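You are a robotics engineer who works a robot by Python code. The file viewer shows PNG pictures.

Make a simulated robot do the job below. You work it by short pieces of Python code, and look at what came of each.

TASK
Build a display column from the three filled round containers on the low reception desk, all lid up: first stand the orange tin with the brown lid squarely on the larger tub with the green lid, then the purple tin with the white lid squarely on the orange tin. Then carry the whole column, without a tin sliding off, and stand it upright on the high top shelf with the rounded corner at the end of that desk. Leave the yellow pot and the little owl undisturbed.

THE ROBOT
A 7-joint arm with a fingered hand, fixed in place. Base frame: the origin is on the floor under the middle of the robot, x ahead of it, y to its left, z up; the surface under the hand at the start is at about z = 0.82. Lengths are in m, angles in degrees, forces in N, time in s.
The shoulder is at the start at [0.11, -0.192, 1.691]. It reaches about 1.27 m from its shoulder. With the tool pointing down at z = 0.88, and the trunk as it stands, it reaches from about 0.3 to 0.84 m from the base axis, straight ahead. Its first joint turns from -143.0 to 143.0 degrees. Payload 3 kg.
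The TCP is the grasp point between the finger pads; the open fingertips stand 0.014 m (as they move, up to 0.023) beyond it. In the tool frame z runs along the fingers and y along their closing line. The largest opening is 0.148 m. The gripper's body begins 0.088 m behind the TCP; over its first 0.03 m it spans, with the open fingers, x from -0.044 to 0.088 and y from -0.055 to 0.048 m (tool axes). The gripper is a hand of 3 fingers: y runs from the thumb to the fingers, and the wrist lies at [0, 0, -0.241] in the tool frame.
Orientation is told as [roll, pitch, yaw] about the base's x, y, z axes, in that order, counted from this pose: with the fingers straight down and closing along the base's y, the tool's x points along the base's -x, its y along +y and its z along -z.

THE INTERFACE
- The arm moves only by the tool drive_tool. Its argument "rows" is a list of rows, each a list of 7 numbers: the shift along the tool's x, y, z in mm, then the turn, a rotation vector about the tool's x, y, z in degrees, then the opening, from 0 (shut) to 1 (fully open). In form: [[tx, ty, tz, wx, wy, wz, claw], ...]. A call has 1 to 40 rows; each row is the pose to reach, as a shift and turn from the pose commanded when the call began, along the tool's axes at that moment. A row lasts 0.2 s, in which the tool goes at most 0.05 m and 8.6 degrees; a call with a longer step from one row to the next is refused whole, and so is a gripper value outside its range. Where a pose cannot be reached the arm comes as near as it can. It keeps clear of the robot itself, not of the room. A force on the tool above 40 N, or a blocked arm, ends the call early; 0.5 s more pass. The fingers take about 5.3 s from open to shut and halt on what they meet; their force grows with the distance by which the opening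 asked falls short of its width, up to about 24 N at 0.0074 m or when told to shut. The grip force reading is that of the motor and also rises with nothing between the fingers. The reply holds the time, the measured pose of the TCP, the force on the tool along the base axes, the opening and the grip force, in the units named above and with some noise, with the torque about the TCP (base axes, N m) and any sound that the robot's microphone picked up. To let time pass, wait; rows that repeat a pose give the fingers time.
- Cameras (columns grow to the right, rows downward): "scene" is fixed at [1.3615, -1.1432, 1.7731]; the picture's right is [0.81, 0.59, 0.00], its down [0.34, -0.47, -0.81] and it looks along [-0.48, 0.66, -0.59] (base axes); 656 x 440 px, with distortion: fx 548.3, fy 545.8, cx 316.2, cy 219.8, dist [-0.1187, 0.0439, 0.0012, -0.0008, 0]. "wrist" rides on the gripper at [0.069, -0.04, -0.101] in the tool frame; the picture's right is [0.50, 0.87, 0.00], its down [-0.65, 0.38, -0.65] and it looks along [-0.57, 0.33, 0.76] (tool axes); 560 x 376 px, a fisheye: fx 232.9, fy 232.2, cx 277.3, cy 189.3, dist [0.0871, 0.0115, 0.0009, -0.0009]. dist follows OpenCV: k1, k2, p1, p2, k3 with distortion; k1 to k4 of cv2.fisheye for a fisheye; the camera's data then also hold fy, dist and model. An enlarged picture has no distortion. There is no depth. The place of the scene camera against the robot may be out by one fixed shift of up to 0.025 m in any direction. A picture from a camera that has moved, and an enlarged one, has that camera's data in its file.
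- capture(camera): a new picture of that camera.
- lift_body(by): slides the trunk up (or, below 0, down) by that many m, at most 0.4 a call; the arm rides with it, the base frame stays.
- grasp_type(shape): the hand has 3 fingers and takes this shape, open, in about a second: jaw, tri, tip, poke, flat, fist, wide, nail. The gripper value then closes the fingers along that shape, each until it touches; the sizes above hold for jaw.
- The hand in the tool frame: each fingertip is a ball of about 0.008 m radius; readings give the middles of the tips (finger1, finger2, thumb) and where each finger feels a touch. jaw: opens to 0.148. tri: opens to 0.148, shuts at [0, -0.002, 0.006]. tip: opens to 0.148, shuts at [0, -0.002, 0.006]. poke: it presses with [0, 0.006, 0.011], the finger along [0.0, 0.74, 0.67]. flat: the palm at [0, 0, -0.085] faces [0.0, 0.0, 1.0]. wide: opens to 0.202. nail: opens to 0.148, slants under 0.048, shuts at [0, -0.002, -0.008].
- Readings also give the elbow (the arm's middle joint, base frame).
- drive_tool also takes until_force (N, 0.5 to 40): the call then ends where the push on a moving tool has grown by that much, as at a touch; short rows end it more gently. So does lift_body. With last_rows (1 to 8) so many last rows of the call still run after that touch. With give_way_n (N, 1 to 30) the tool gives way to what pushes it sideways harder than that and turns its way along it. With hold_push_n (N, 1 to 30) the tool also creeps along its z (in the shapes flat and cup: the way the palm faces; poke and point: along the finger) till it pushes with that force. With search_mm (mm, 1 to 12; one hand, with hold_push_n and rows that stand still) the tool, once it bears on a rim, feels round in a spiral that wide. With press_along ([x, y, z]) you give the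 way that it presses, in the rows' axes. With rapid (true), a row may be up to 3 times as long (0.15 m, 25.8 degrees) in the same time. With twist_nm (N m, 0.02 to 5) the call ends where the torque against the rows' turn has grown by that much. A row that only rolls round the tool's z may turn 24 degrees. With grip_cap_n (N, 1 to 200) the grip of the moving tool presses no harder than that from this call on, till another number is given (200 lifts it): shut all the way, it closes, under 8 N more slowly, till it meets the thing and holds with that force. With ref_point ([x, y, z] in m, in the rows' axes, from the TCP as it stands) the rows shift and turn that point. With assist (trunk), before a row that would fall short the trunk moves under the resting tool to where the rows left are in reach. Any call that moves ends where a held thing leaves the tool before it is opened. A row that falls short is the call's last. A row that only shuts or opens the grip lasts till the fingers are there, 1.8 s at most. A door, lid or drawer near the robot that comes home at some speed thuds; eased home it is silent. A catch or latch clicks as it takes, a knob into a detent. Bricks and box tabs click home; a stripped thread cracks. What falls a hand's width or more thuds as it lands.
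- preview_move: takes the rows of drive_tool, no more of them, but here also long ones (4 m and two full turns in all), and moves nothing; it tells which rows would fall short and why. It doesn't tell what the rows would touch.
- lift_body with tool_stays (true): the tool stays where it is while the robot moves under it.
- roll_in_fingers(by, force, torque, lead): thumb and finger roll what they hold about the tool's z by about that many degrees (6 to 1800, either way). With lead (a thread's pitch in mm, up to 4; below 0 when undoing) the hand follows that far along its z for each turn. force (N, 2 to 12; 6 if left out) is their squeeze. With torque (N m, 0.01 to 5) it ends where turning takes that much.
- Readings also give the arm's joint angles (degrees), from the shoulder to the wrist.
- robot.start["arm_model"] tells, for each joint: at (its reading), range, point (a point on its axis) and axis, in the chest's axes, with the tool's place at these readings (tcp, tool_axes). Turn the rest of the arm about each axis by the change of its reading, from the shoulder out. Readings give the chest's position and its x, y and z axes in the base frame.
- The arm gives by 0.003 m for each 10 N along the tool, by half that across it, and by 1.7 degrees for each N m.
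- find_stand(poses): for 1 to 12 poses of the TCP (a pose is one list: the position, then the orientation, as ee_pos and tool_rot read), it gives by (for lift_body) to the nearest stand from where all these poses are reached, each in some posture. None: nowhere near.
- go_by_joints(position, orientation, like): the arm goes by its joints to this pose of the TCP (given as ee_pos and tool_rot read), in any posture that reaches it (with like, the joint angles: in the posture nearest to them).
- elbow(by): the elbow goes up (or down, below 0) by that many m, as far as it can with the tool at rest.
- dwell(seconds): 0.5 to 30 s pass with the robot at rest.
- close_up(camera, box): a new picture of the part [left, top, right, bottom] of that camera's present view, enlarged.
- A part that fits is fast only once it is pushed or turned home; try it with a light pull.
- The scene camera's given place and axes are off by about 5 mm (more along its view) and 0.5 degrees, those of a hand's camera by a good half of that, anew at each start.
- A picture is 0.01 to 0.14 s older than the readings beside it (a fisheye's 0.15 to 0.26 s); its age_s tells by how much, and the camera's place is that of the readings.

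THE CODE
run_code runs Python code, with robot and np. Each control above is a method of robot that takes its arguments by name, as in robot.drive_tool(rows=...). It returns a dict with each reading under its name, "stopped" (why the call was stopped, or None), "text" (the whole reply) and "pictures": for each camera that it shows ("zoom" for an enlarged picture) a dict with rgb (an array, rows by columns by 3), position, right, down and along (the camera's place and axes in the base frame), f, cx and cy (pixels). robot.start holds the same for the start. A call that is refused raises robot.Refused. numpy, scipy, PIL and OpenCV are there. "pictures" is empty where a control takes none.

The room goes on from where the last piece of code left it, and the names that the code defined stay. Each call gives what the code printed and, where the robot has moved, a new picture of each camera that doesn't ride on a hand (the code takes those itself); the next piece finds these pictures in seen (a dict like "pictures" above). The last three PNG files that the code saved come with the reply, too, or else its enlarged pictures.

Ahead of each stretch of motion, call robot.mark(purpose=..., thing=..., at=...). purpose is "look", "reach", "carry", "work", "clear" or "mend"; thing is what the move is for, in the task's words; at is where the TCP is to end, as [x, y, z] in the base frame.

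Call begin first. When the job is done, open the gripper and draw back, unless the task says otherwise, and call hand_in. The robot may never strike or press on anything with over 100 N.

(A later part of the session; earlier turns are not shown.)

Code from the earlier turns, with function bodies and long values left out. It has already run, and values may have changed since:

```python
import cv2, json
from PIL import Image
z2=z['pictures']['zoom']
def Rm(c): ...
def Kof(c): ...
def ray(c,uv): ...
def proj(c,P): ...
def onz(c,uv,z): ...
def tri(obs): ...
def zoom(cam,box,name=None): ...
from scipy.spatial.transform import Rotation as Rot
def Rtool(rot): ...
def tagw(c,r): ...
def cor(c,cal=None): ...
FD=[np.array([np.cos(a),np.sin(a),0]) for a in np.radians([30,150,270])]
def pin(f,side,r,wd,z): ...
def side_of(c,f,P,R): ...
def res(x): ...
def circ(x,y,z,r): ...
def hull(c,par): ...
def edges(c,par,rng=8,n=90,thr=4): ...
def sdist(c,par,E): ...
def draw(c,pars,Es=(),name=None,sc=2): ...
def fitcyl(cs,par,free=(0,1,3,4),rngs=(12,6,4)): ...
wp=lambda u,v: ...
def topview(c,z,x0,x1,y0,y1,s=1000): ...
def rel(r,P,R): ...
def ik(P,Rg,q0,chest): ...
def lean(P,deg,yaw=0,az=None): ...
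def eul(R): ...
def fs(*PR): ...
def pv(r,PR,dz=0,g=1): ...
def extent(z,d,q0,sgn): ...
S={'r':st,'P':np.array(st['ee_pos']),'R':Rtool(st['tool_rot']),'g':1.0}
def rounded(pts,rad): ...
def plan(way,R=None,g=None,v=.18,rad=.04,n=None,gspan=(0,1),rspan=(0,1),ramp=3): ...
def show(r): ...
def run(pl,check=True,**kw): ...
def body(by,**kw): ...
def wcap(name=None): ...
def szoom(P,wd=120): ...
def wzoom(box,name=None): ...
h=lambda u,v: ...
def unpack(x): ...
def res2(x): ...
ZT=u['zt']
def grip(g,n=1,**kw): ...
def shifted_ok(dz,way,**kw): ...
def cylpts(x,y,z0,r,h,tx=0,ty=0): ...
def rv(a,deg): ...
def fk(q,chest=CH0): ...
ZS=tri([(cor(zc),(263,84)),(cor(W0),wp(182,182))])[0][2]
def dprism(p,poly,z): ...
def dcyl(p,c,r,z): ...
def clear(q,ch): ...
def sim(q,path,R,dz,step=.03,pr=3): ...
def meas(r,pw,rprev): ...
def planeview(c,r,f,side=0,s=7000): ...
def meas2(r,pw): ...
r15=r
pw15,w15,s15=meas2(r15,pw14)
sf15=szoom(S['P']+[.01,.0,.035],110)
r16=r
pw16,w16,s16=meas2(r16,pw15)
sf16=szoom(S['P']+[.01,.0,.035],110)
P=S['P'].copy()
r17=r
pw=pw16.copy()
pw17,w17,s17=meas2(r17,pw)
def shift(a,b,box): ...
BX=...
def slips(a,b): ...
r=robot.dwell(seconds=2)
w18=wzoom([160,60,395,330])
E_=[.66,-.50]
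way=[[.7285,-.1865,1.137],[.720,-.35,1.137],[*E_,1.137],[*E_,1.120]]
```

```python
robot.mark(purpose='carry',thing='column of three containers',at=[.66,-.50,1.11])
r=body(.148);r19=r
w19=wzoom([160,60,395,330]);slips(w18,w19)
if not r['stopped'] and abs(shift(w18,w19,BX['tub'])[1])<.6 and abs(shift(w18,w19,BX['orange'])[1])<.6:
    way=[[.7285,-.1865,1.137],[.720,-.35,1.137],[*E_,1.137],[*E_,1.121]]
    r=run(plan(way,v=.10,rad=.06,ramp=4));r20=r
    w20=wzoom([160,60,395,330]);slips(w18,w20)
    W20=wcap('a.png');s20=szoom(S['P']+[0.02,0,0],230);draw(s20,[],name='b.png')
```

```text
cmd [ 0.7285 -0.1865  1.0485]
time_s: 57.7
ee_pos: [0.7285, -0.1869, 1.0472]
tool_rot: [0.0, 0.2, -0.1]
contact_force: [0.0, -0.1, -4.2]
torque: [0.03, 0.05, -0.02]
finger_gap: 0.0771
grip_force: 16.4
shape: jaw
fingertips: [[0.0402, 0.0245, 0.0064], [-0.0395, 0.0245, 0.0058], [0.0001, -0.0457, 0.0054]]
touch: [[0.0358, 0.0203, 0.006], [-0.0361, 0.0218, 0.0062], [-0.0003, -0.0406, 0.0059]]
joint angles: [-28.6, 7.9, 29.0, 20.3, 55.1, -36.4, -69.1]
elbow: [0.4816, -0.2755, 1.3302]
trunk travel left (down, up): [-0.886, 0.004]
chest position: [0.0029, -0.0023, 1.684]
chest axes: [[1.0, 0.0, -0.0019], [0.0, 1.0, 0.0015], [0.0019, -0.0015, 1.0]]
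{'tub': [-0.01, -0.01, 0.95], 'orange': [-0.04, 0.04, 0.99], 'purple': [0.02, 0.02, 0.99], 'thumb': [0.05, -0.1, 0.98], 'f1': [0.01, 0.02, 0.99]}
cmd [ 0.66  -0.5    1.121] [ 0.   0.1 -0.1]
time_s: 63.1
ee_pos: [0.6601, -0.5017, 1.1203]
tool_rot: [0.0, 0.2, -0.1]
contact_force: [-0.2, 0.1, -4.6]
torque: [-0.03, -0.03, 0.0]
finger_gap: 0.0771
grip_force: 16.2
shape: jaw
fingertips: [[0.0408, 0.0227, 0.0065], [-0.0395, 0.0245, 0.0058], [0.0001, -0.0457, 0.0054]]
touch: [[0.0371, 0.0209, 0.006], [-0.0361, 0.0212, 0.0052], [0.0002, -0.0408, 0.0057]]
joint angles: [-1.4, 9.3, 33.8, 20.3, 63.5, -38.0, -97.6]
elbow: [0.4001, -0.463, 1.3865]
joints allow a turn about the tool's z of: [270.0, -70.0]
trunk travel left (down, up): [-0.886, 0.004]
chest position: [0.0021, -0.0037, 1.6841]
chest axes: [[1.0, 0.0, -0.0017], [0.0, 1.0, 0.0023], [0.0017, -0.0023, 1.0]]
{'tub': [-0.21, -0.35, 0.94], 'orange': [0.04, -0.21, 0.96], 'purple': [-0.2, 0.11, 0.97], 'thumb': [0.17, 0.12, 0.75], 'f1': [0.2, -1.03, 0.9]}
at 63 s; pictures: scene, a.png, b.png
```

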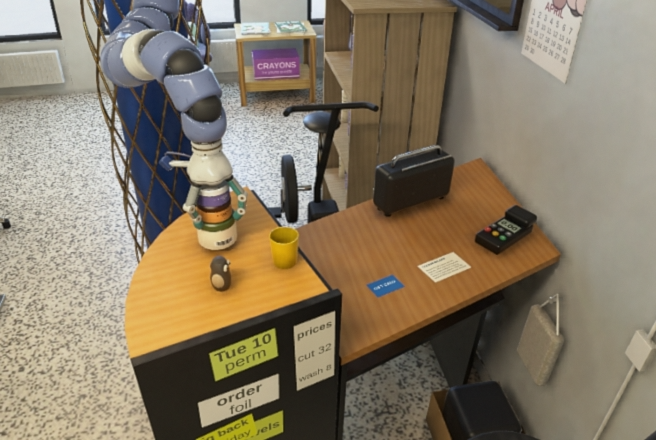

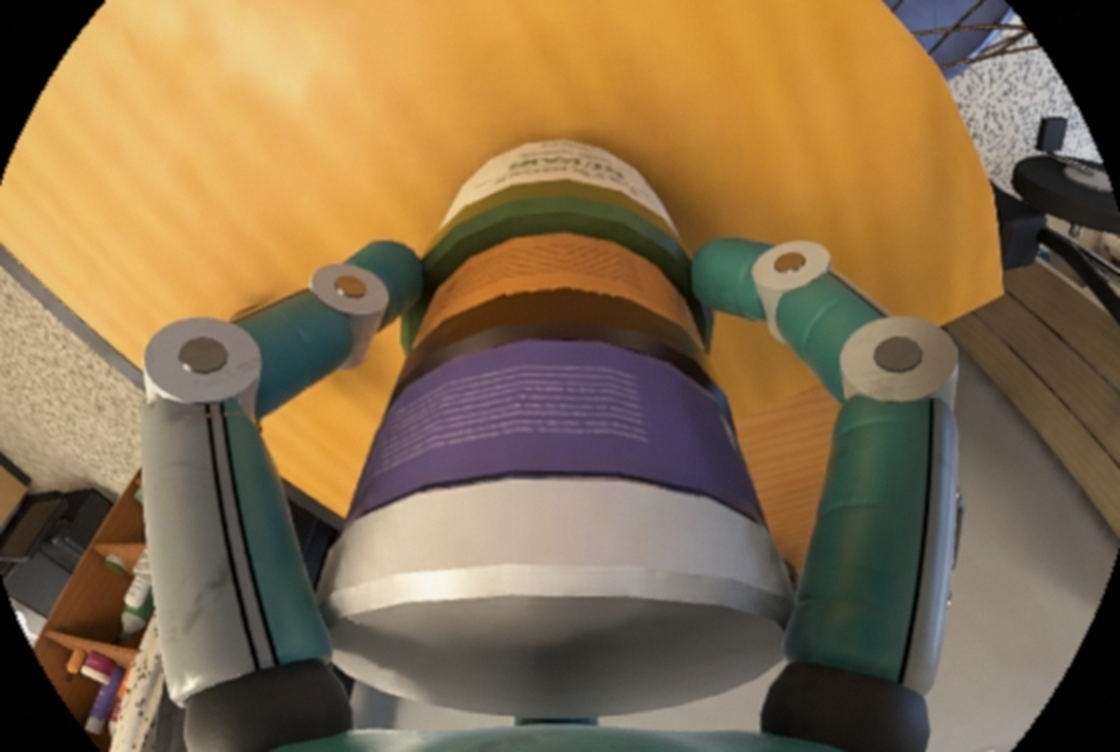

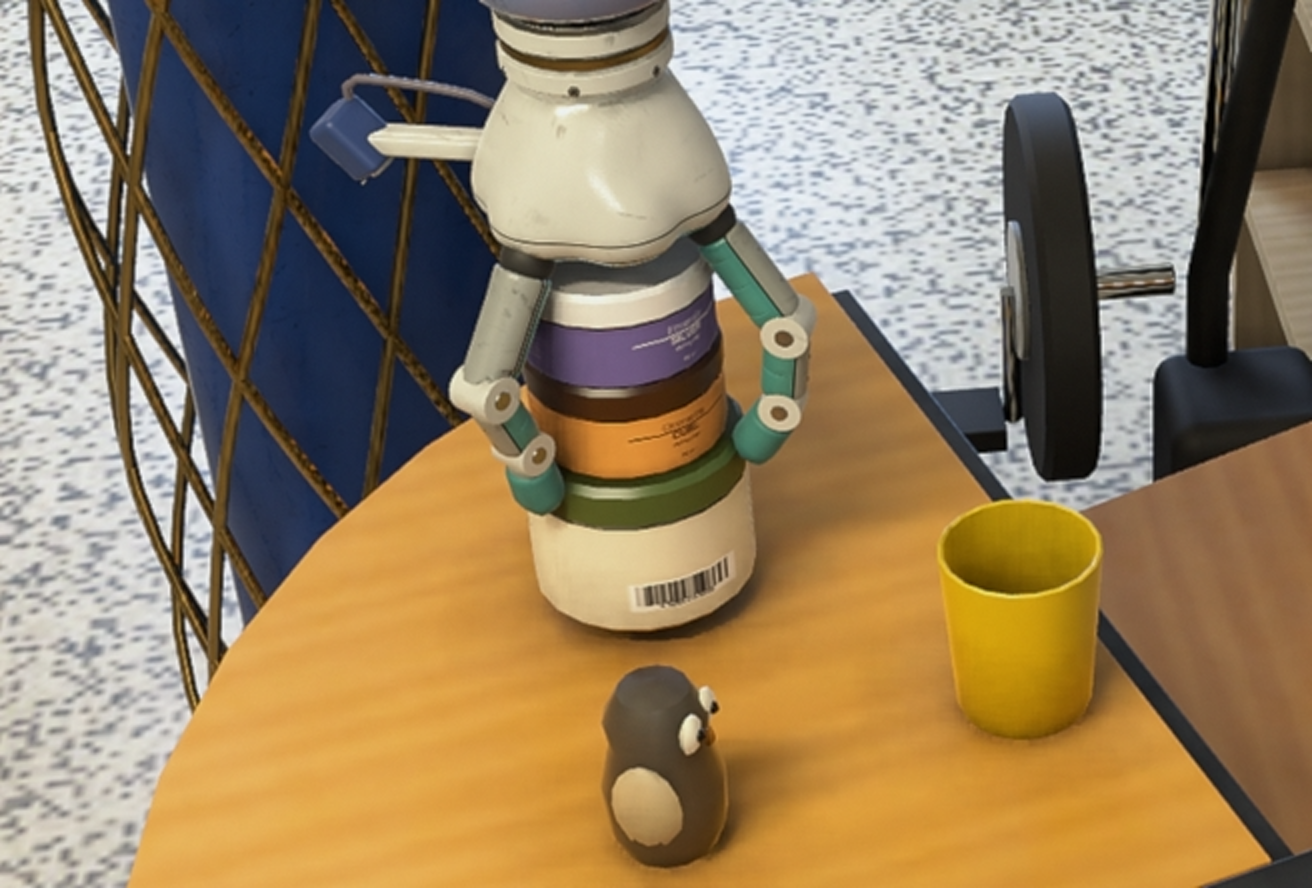

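```python
P=S['P'].copy()
r=run(plan([P+[0,0,-.018]],n=12,ramp=0),until_force=5.5);r21=r
w21=wzoom([160,60,395,330]);slips(w20,w21)
s21=szoom(S['P']+[0.02,0,0],230);draw(s21,[],name='b.png');
```

```text
STOPPED stopped in row 9: the force on the tool changed by as much as was asked; the commanded pose now lies on the row's line, as far along as the tool got
cmd [ 0.6602 -0.5011  1.1123] [-0.1  0.1 -0.1]
time_s: 65.4
ee_pos: [0.6602, -0.5011, 1.1123]
tool_rot: [-0.1, 0.1, -0.1]
contact_force: [-0.6, -0.2, -1.7]
torque: [0.03, 0.0, 0.03]
finger_gap: 0.0771
grip_force: 16.9
shape: jaw
fingertips: [[0.0397, 0.0241, 0.0057], [-0.0395, 0.0245, 0.0058], [0.0001, -0.0457, 0.0054]]
touch: [[0.036, 0.0211, 0.0059], [-0.0364, 0.0218, 0.0059], [0.0008, -0.0409, 0.0061]]
joint angles: [-1.7, 9.1, 33.5, 20.1, 62.7, -37.7, -97.9]
elbow: [0.3955, -0.4617, 1.378]
joints allow a turn about the tool's z of: [270.0, -70.0]
trunk travel left (down, up): [-0.887, 0.003]
chest position: [0.0017, -0.0036, 1.6841]
chest axes: [[1.0, 0.0, -0.0015], [0.0, 1.0, 0.0023], [0.0015, -0.0023, 1.0]]
stopped in row 9: the force on the tool changed by as much as was asked; the commanded pose now lies on the row's line, as far along as the tool got
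{'tub': [0.65, 0.65, 0.96], 'orange': [0.39, 0.61, 0.98], 'purple': [0.96, 0.93, 0.99], 'thumb': [0.01, 0.18, 0.99], 'f1': [0.65, 1.0, 0.99]}
at 65 s; pictures: scene, b.png
```

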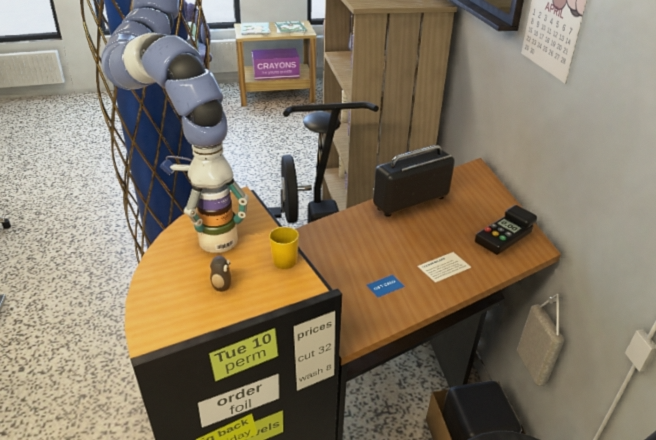

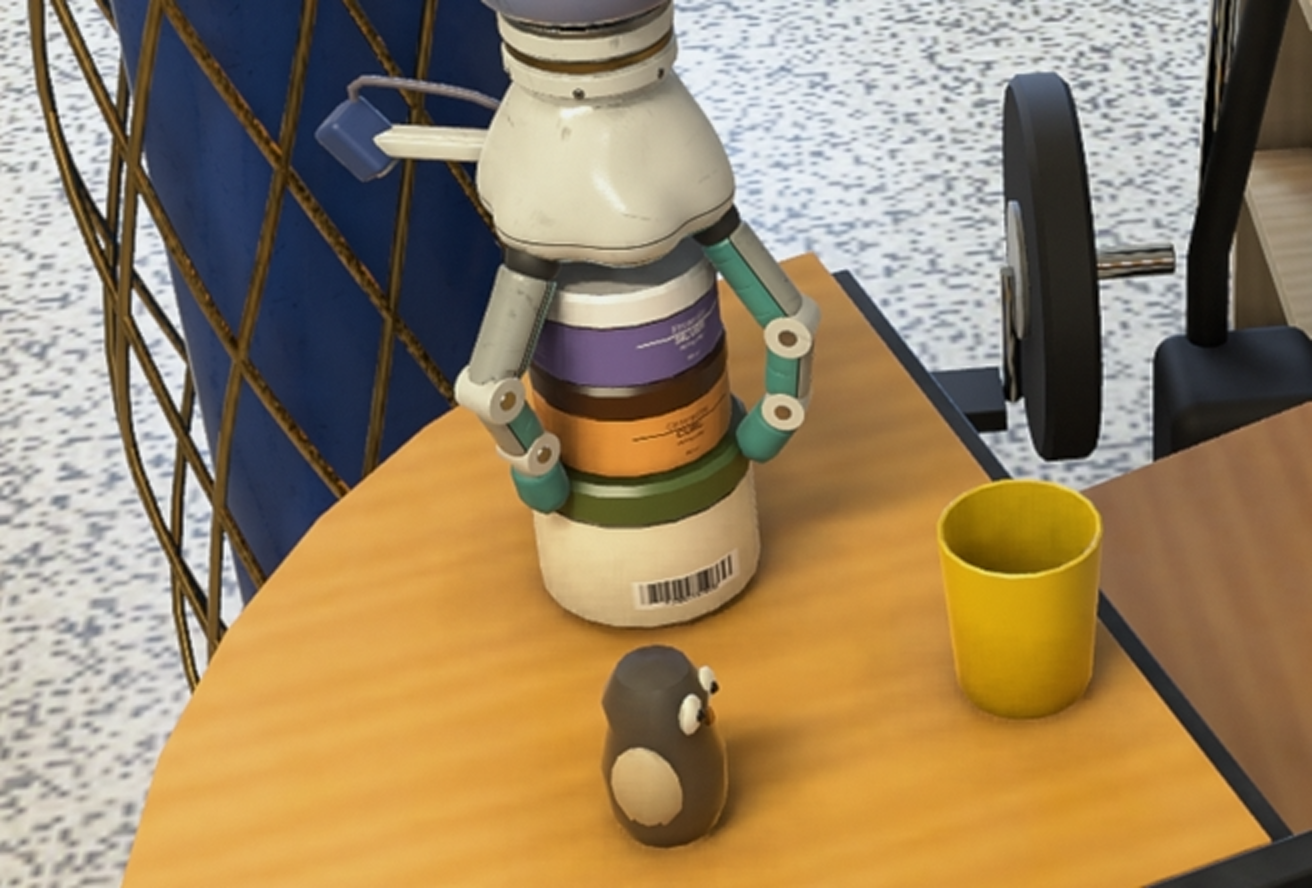

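```python
P=S['P'].copy();g0=S['g'];S['g']=.85
pl=plan([[P[0],P[1],1.29]],R=lean(P,23),g=1.0,v=.11,rspan=(.14,1),gspan=(.2,.7));S['g']=g0
t=robot.preview_move(rows=pl['rows'])['text'];print(t)
q=np.array(r21['joint angles']);ch=np.array(r21['chest position']);worst=0;mins=[]
for row in pl['rows']:
    p=P+S['R']@np.array(row[:3])/1000;R=S['R']@Rot.from_rotvec(np.radians(row[3:6])).as_matrix()
    q,e=ik(p,R,q,ch);worst=max(worst,e)
    pts=[p+R@(FD[f]*a+[0,0,b]) for f in range(3) for a,b in((.056,-.066),(.067,-.05),(.069,-.035),(.07,-.018),(.071,.006))]
    m=min(dcyl(x,P,.037,1.193) for x in pts)-.009;mins.append(m);print(p[2].round(3),q.round(0),round(e,2),round(m,3))
if t.startswith('every') and worst<.5 and min(mins)>.006:
    robot.mark(purpose='clear',thing='column of three containers',at=[float(P[0]),float(P[1]),1.29])
    r=grip(.85)
    w22=wzoom([160,60,395,330]);print({k:shift(w21,w22,BX[k]) for k in('tub','orange','purple')})
    if r['finger_gap']>.11:
        r=run(pl);r23=r
    W23=wcap('a.png');s23=szoom([.66,-.5,1.125],190);draw(s23,[],name='b.png')
```

```text
every row is in reach
fingertips at the last pose, as now bent (base frame): [[0.624, -0.48, 1.266], [0.699, -0.477, 1.293], [0.659, -0.547, 1.293]]
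1.117 [ -2.   9.  34.  20.  62. -38. -98.] 0.0 0.01
1.127 [ -1.  10.  34.  20.  63. -38. -98.] 0.0 0.01
1.142 [ -0.  10.  34.  21.  64. -39. -97.] 0.0 0.015
1.162 [  4.  10.  34.  23.  66. -39. -94.] 0.0 0.022
1.181 [  7.  10.  34.  24.  68. -39. -91.] 0.0 0.024
1.201 [ 10.  10.  34.  26.  70. -39. -88.] 0.0 0.023
1.221 [ 13.  10.  34.  27.  72. -38. -86.] 0.0 0.023
1.241 [ 15.  10.  35.  28.  73. -38. -84.] 0.0 0.029
1.26 [ 18.  11.  35.  30.  75. -38. -81.] 0.0 0.039
1.275 [ 20.  11.  35.  30.  76. -37. -80.] 0.0 0.049
1.285 [ 21.  11.  35.  31.  77. -37. -79.] 0.0 0.056
1.29 [ 22.  11.  35.  31.  77. -37. -78.] 0.0 0.06
time_s: 67.3
ee_pos: [0.66, -0.5015, 1.1124]
tool_rot: [-0.1, 0.2, -0.1]
contact_force: [-0.2, -0.3, 0.0]
mean force: [0.17, -0.18, 0.63]
torque: [0.01, 0.0, 0.02]
finger_gap: 0.1254
grip_force: 5.0
shape: jaw
fingertips: [[0.0543, 0.031, 0.0077], [-0.0588, 0.0343, 0.0077], [0.0, -0.0629, 0.007]]
touch: [[0.0316, 0.0173, -0.0758], [-0.0307, 0.0178, -0.0752], [0.0003, -0.0362, -0.0765]]
joint angles: [-1.7, 9.1, 33.5, 20.1, 62.6, -37.7, -98.0]
elbow: [0.3955, -0.4617, 1.378]
joints allow a turn about the tool's z of: [270.0, -70.0]
trunk travel left (down, up): [-0.887, 0.003]
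chest position: [0.0016, -0.0033, 1.6841]
chest axes: [[1.0, 0.0, -0.0014], [0.0, 1.0, 0.0021], [0.0014, -0.0021, 1.0]]
{'tub': array([0.99, 1.23, 0.99]), 'orange': array([1.34, 0.93, 0.99]), 'purple': array([2.09, 0.31, 0.96])}
STOPPED stopped in row 3: the held thing left the tool; the commanded pose is now the measured one
cmd [ 0.6589 -0.4999  1.1382] [-0.3 -0.6  0. ]
time_s: 68.5
ee_pos: [0.6589, -0.4999, 1.1382]
tool_rot: [-0.3, -0.6, 0.0]
contact_force: [-0.7, -0.3, 0.7]
torque: [0.03, -0.01, 0.0]
finger_gap: 0.1241
grip_force: 0.1
shape: jaw
fingertips: [[0.0611, 0.0351, 0.0057], [-0.0612, 0.0362, 0.0062], [0.0006, -0.0704, 0.0063]]
joint angles: [0.4, 9.5, 33.9, 21.1, 64.7, -38.6, -96.4]
elbow: [0.3946, -0.466, 1.3936]
joints allow a turn about the tool's z of: [270.0, -70.0]
trunk travel left (down, up): [-0.887, 0.003]
chest position: [0.0016, -0.0035, 1.6841]
chest axes: [[1.0, 0.0001, -0.0013], [-0.0001, 1.0, 0.0022], [0.0013, -0.0022, 1.0]]
stopped in row 3: the held thing left the tool; the commanded pose is now the measured one
at 68 s; pictures: scene, a.png, b.png
```

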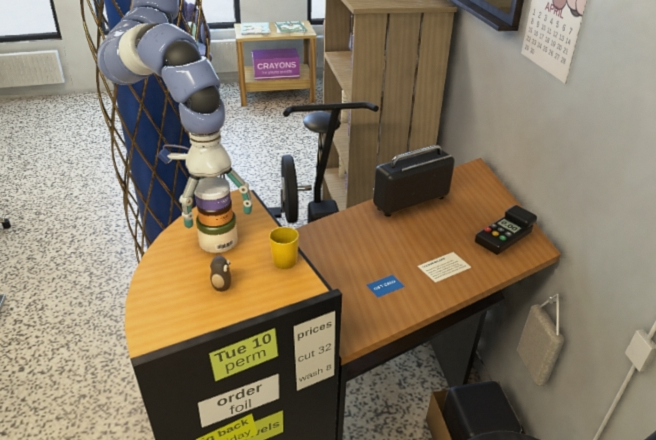

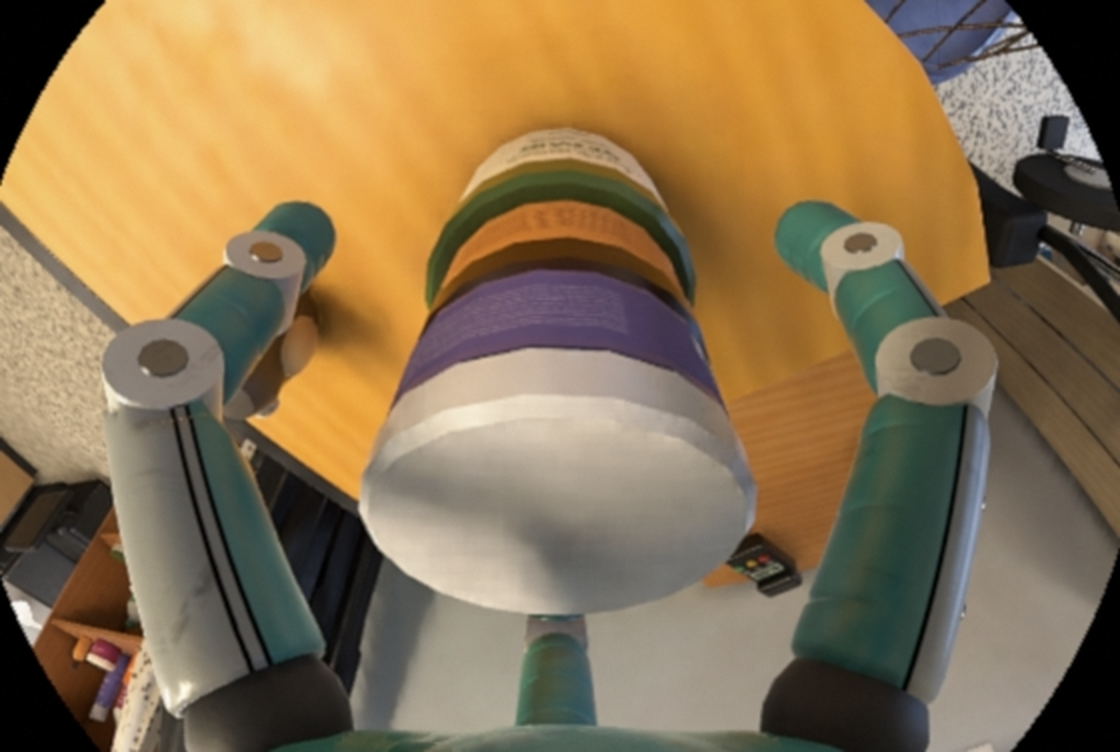

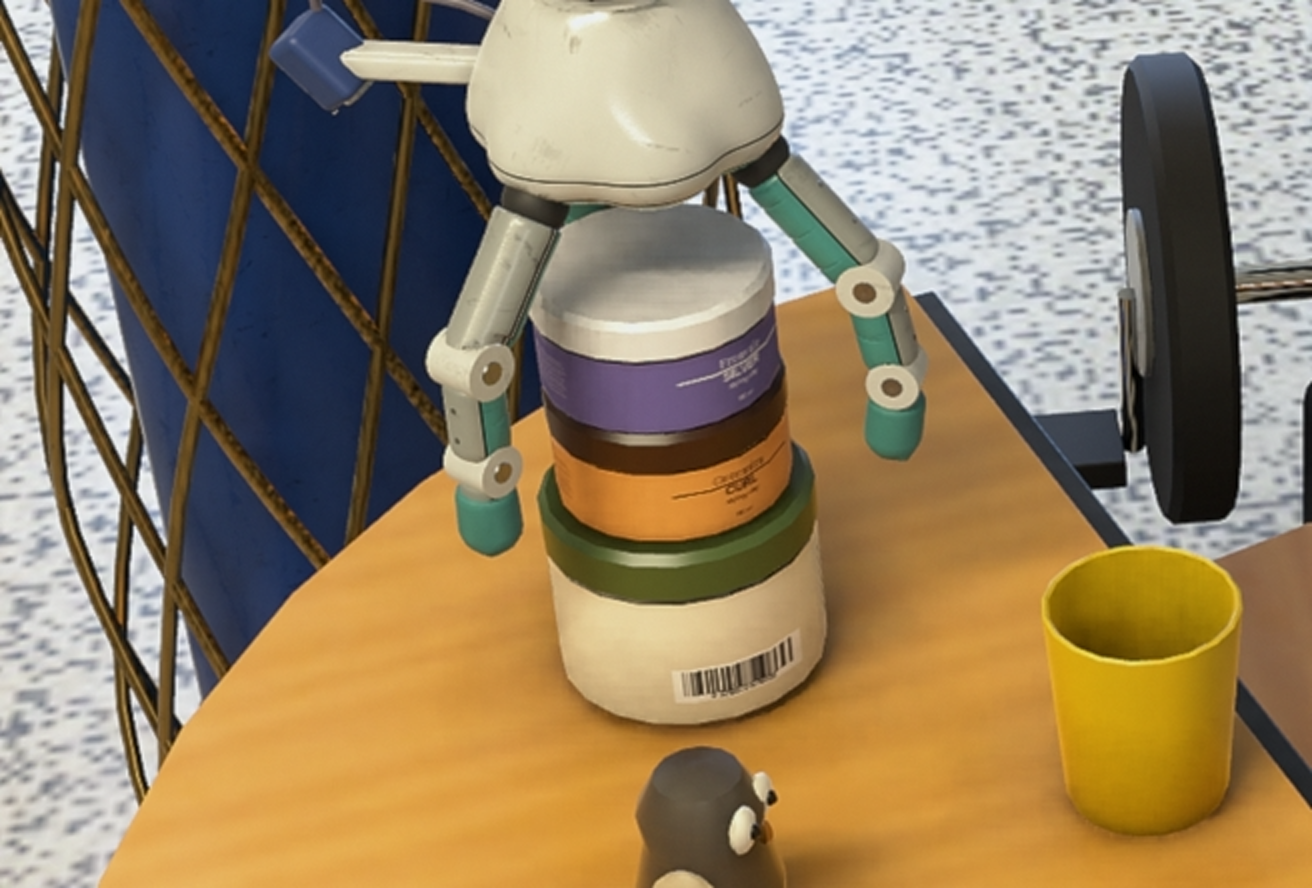

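```python
w23=wzoom([165,50,390,320])
gw,Eg_,e=fitcyl([w23],[.6595,-.5005,1.049,.0426,.0656],free=(0,1,2),rngs=(10,5,3));print('tub',gw,e)
ow,Eo_,e=fitcyl([w23],[gw[0],gw[1],gw[2]+.0656,.0365,.0401],free=(0,1),rngs=(4,3,2));print('orange',ow,e)
pw,Ep_,e=fitcyl([w23],[gw[0],gw[1],gw[2]+.1057,.0366,.0401],free=(0,1,2),rngs=(10,5,3));print('purple',pw,e)
draw(w23,[gw,ow,pw],Eg_+Eo_+Ep_,'c.png')
if np.linalg.norm(ow[:2]-gw[:2])<.003 and np.linalg.norm(pw[:2]-ow[:2])<.003:
    S['g']=.85
    robot.mark(purpose='clear',thing='column of three containers',at=[.66,-.501,1.29])
    r=run(plan([[.66,-.501,1.29]],R=lean([.66,-.501],23),g=1.0,v=.11,gspan=(0,.6)));r24=r
    W24=wcap('a.png');s24=szoom([.68,-.5,1.15],260);draw(s24,[],name='b.png')
```

```text
tub [ 0.6596 -0.4999  1.0482  0.0426  0.0656] 0.4263023064583251
orange [ 0.6595 -0.4997  1.1138  0.0365  0.0401] 0.4186582352849655
purple [ 0.6594 -0.5006  1.1549  0.0366  0.0401] 0.4526220921433719
cmd [ 0.66  -0.501  1.29 ] [-11.7 -19.9   2.1]
time_s: 71.2
ee_pos: [0.6612, -0.5017, 1.2894]
tool_rot: [-11.4, -20.0, 2.4]
contact_force: [-0.1, -0.4, -0.9]
torque: [0.02, -0.01, -0.05]
finger_gap: 0.1456
grip_force: 0.1
shape: jaw
fingertips: [[0.0714, 0.0409, 0.007], [-0.0707, 0.0403, 0.0057], [-0.0007, -0.0821, 0.005]]
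joint angles: [24.6, 11.2, 31.4, 31.9, 73.0, -38.6, -79.2]
elbow: [0.33, -0.5083, 1.4481]
joints allow a turn about the tool's z of: [250.0, -90.0]
trunk travel left (down, up): [-0.887, 0.003]
chest position: [0.0016, -0.0041, 1.6841]
chest axes: [[1.0, 0.0002, -0.0013], [-0.0002, 1.0, 0.0023], [0.0013, -0.0023, 1.0]]
at 71 s; pictures: scene, c.png, a.png, b.png
```

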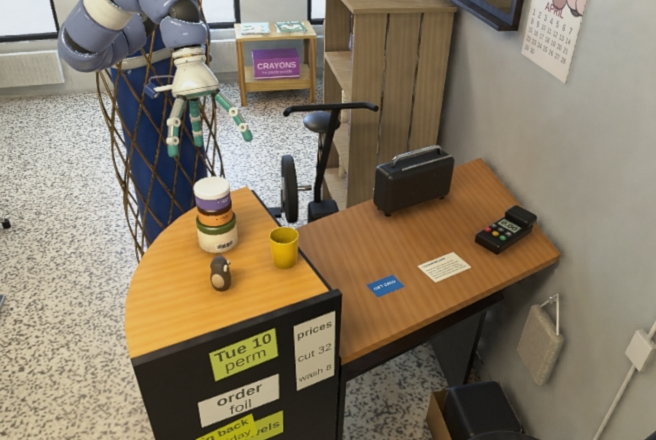

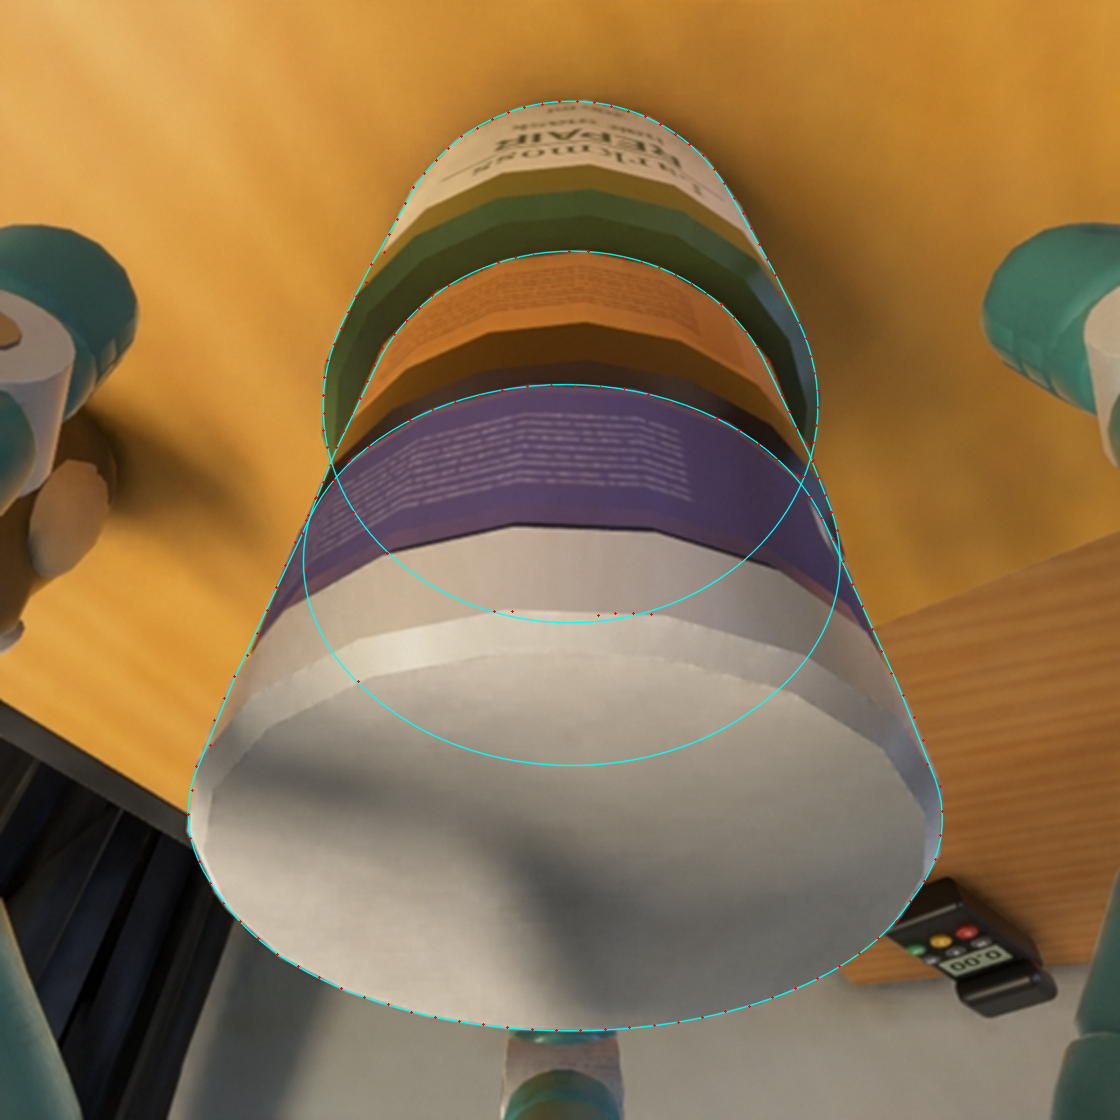

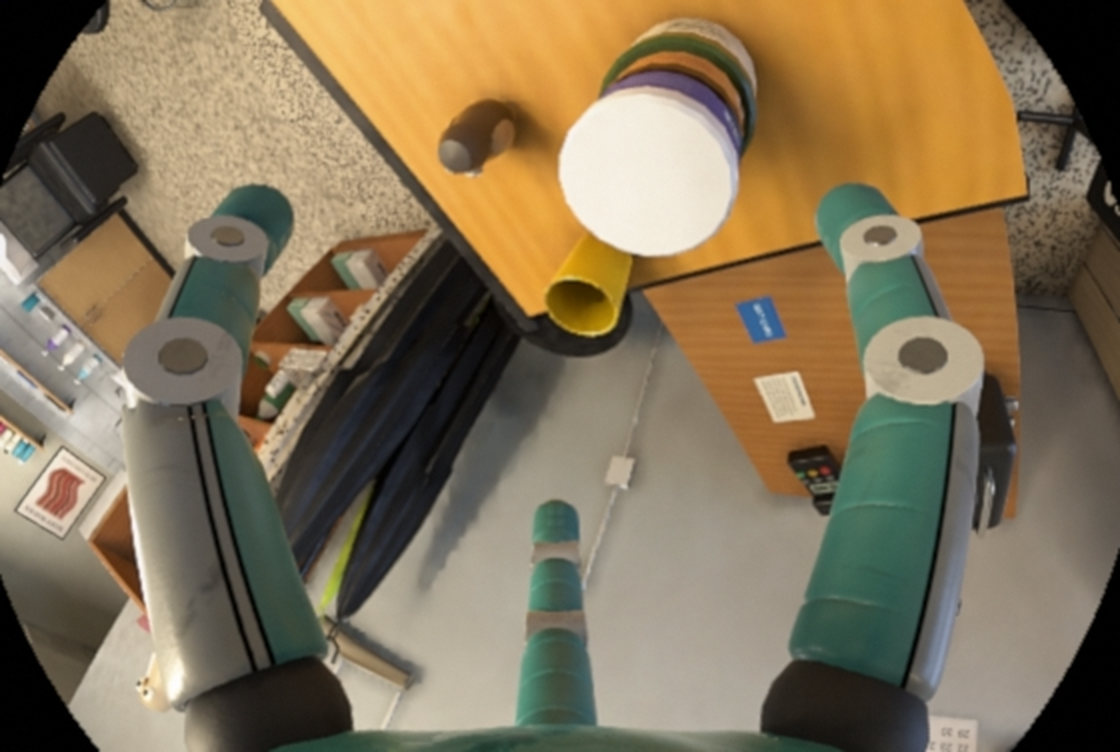

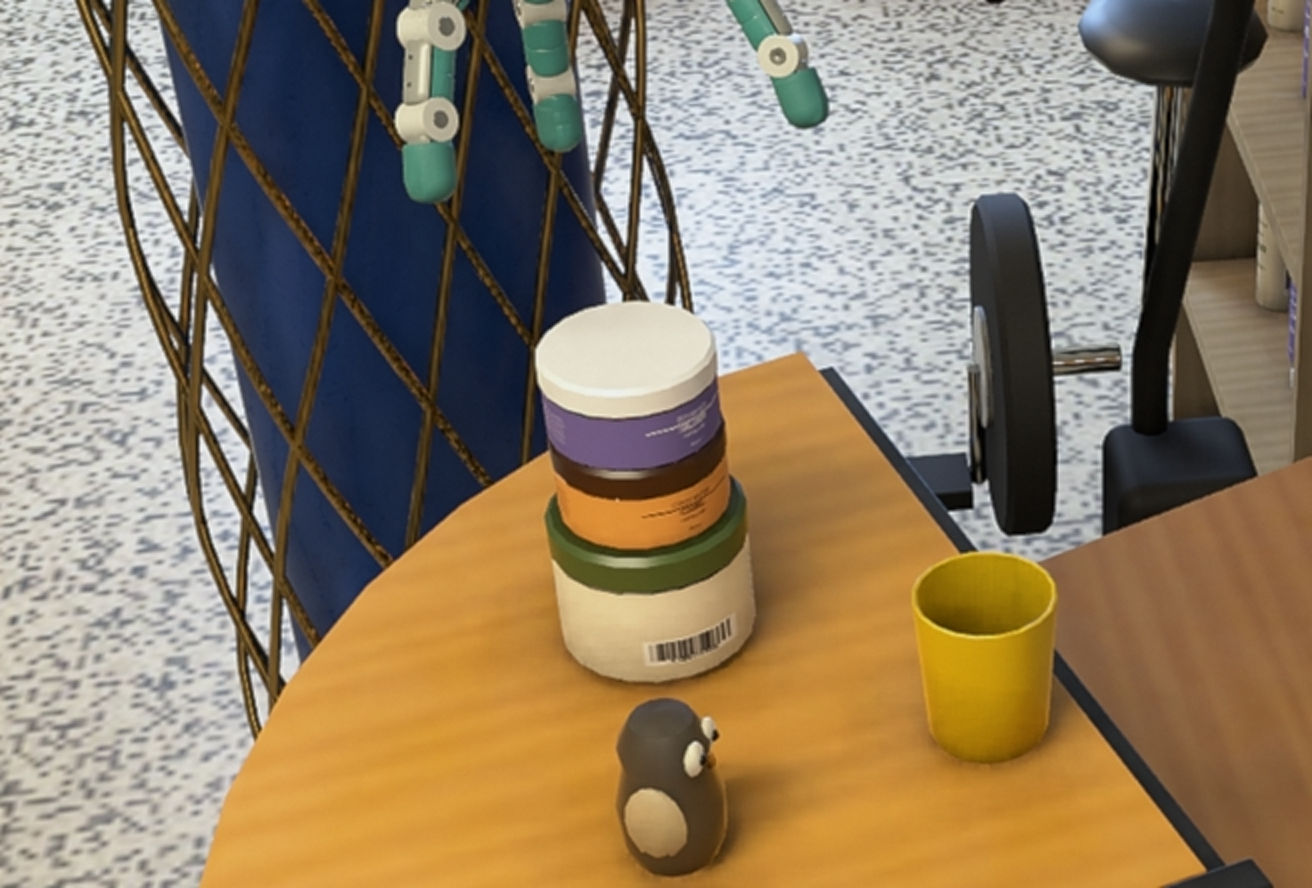

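```python
zf=zoom('scene',[110,170,380,370])
print('pot',shift(z2,zf,(776,250,890,430)),'owl',shift(z2,zf,(510,390,610,535)))
sf=szoom([.66,-.5,1.125],190);print('column since release',shift(s23,sf,(590,320,770,710)))
Image.fromarray(np.hstack([z2['rgb'],zf['rgb']])).save('a.png')
```

```text
pot [ 0.05 -0.01  1.  ] owl [-0.02  0.    1.  ]
column since release [-0.02 -0.    0.99]
at 71 s; pictures: a.png
```

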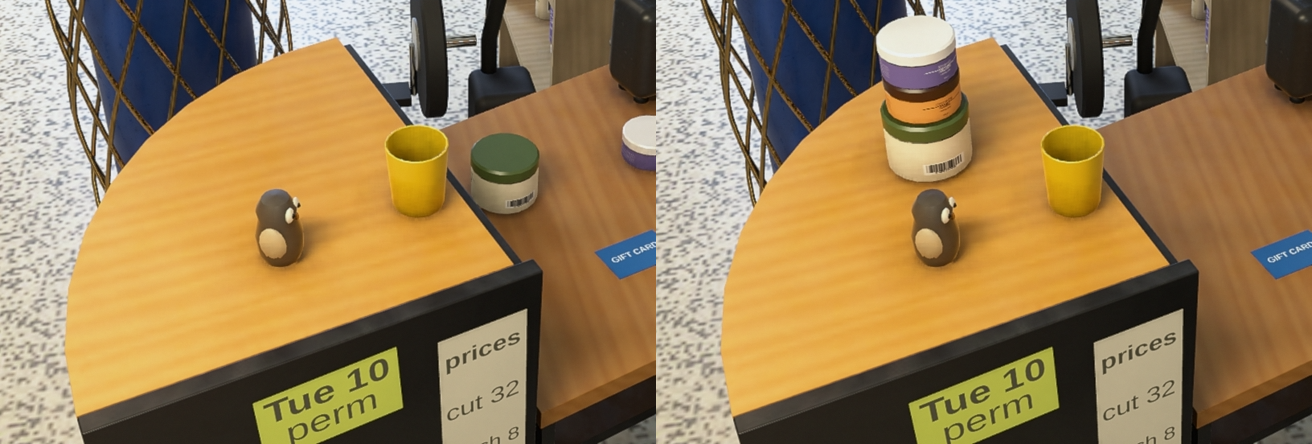

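Request:
hand_in()

```text
Handed in.
```

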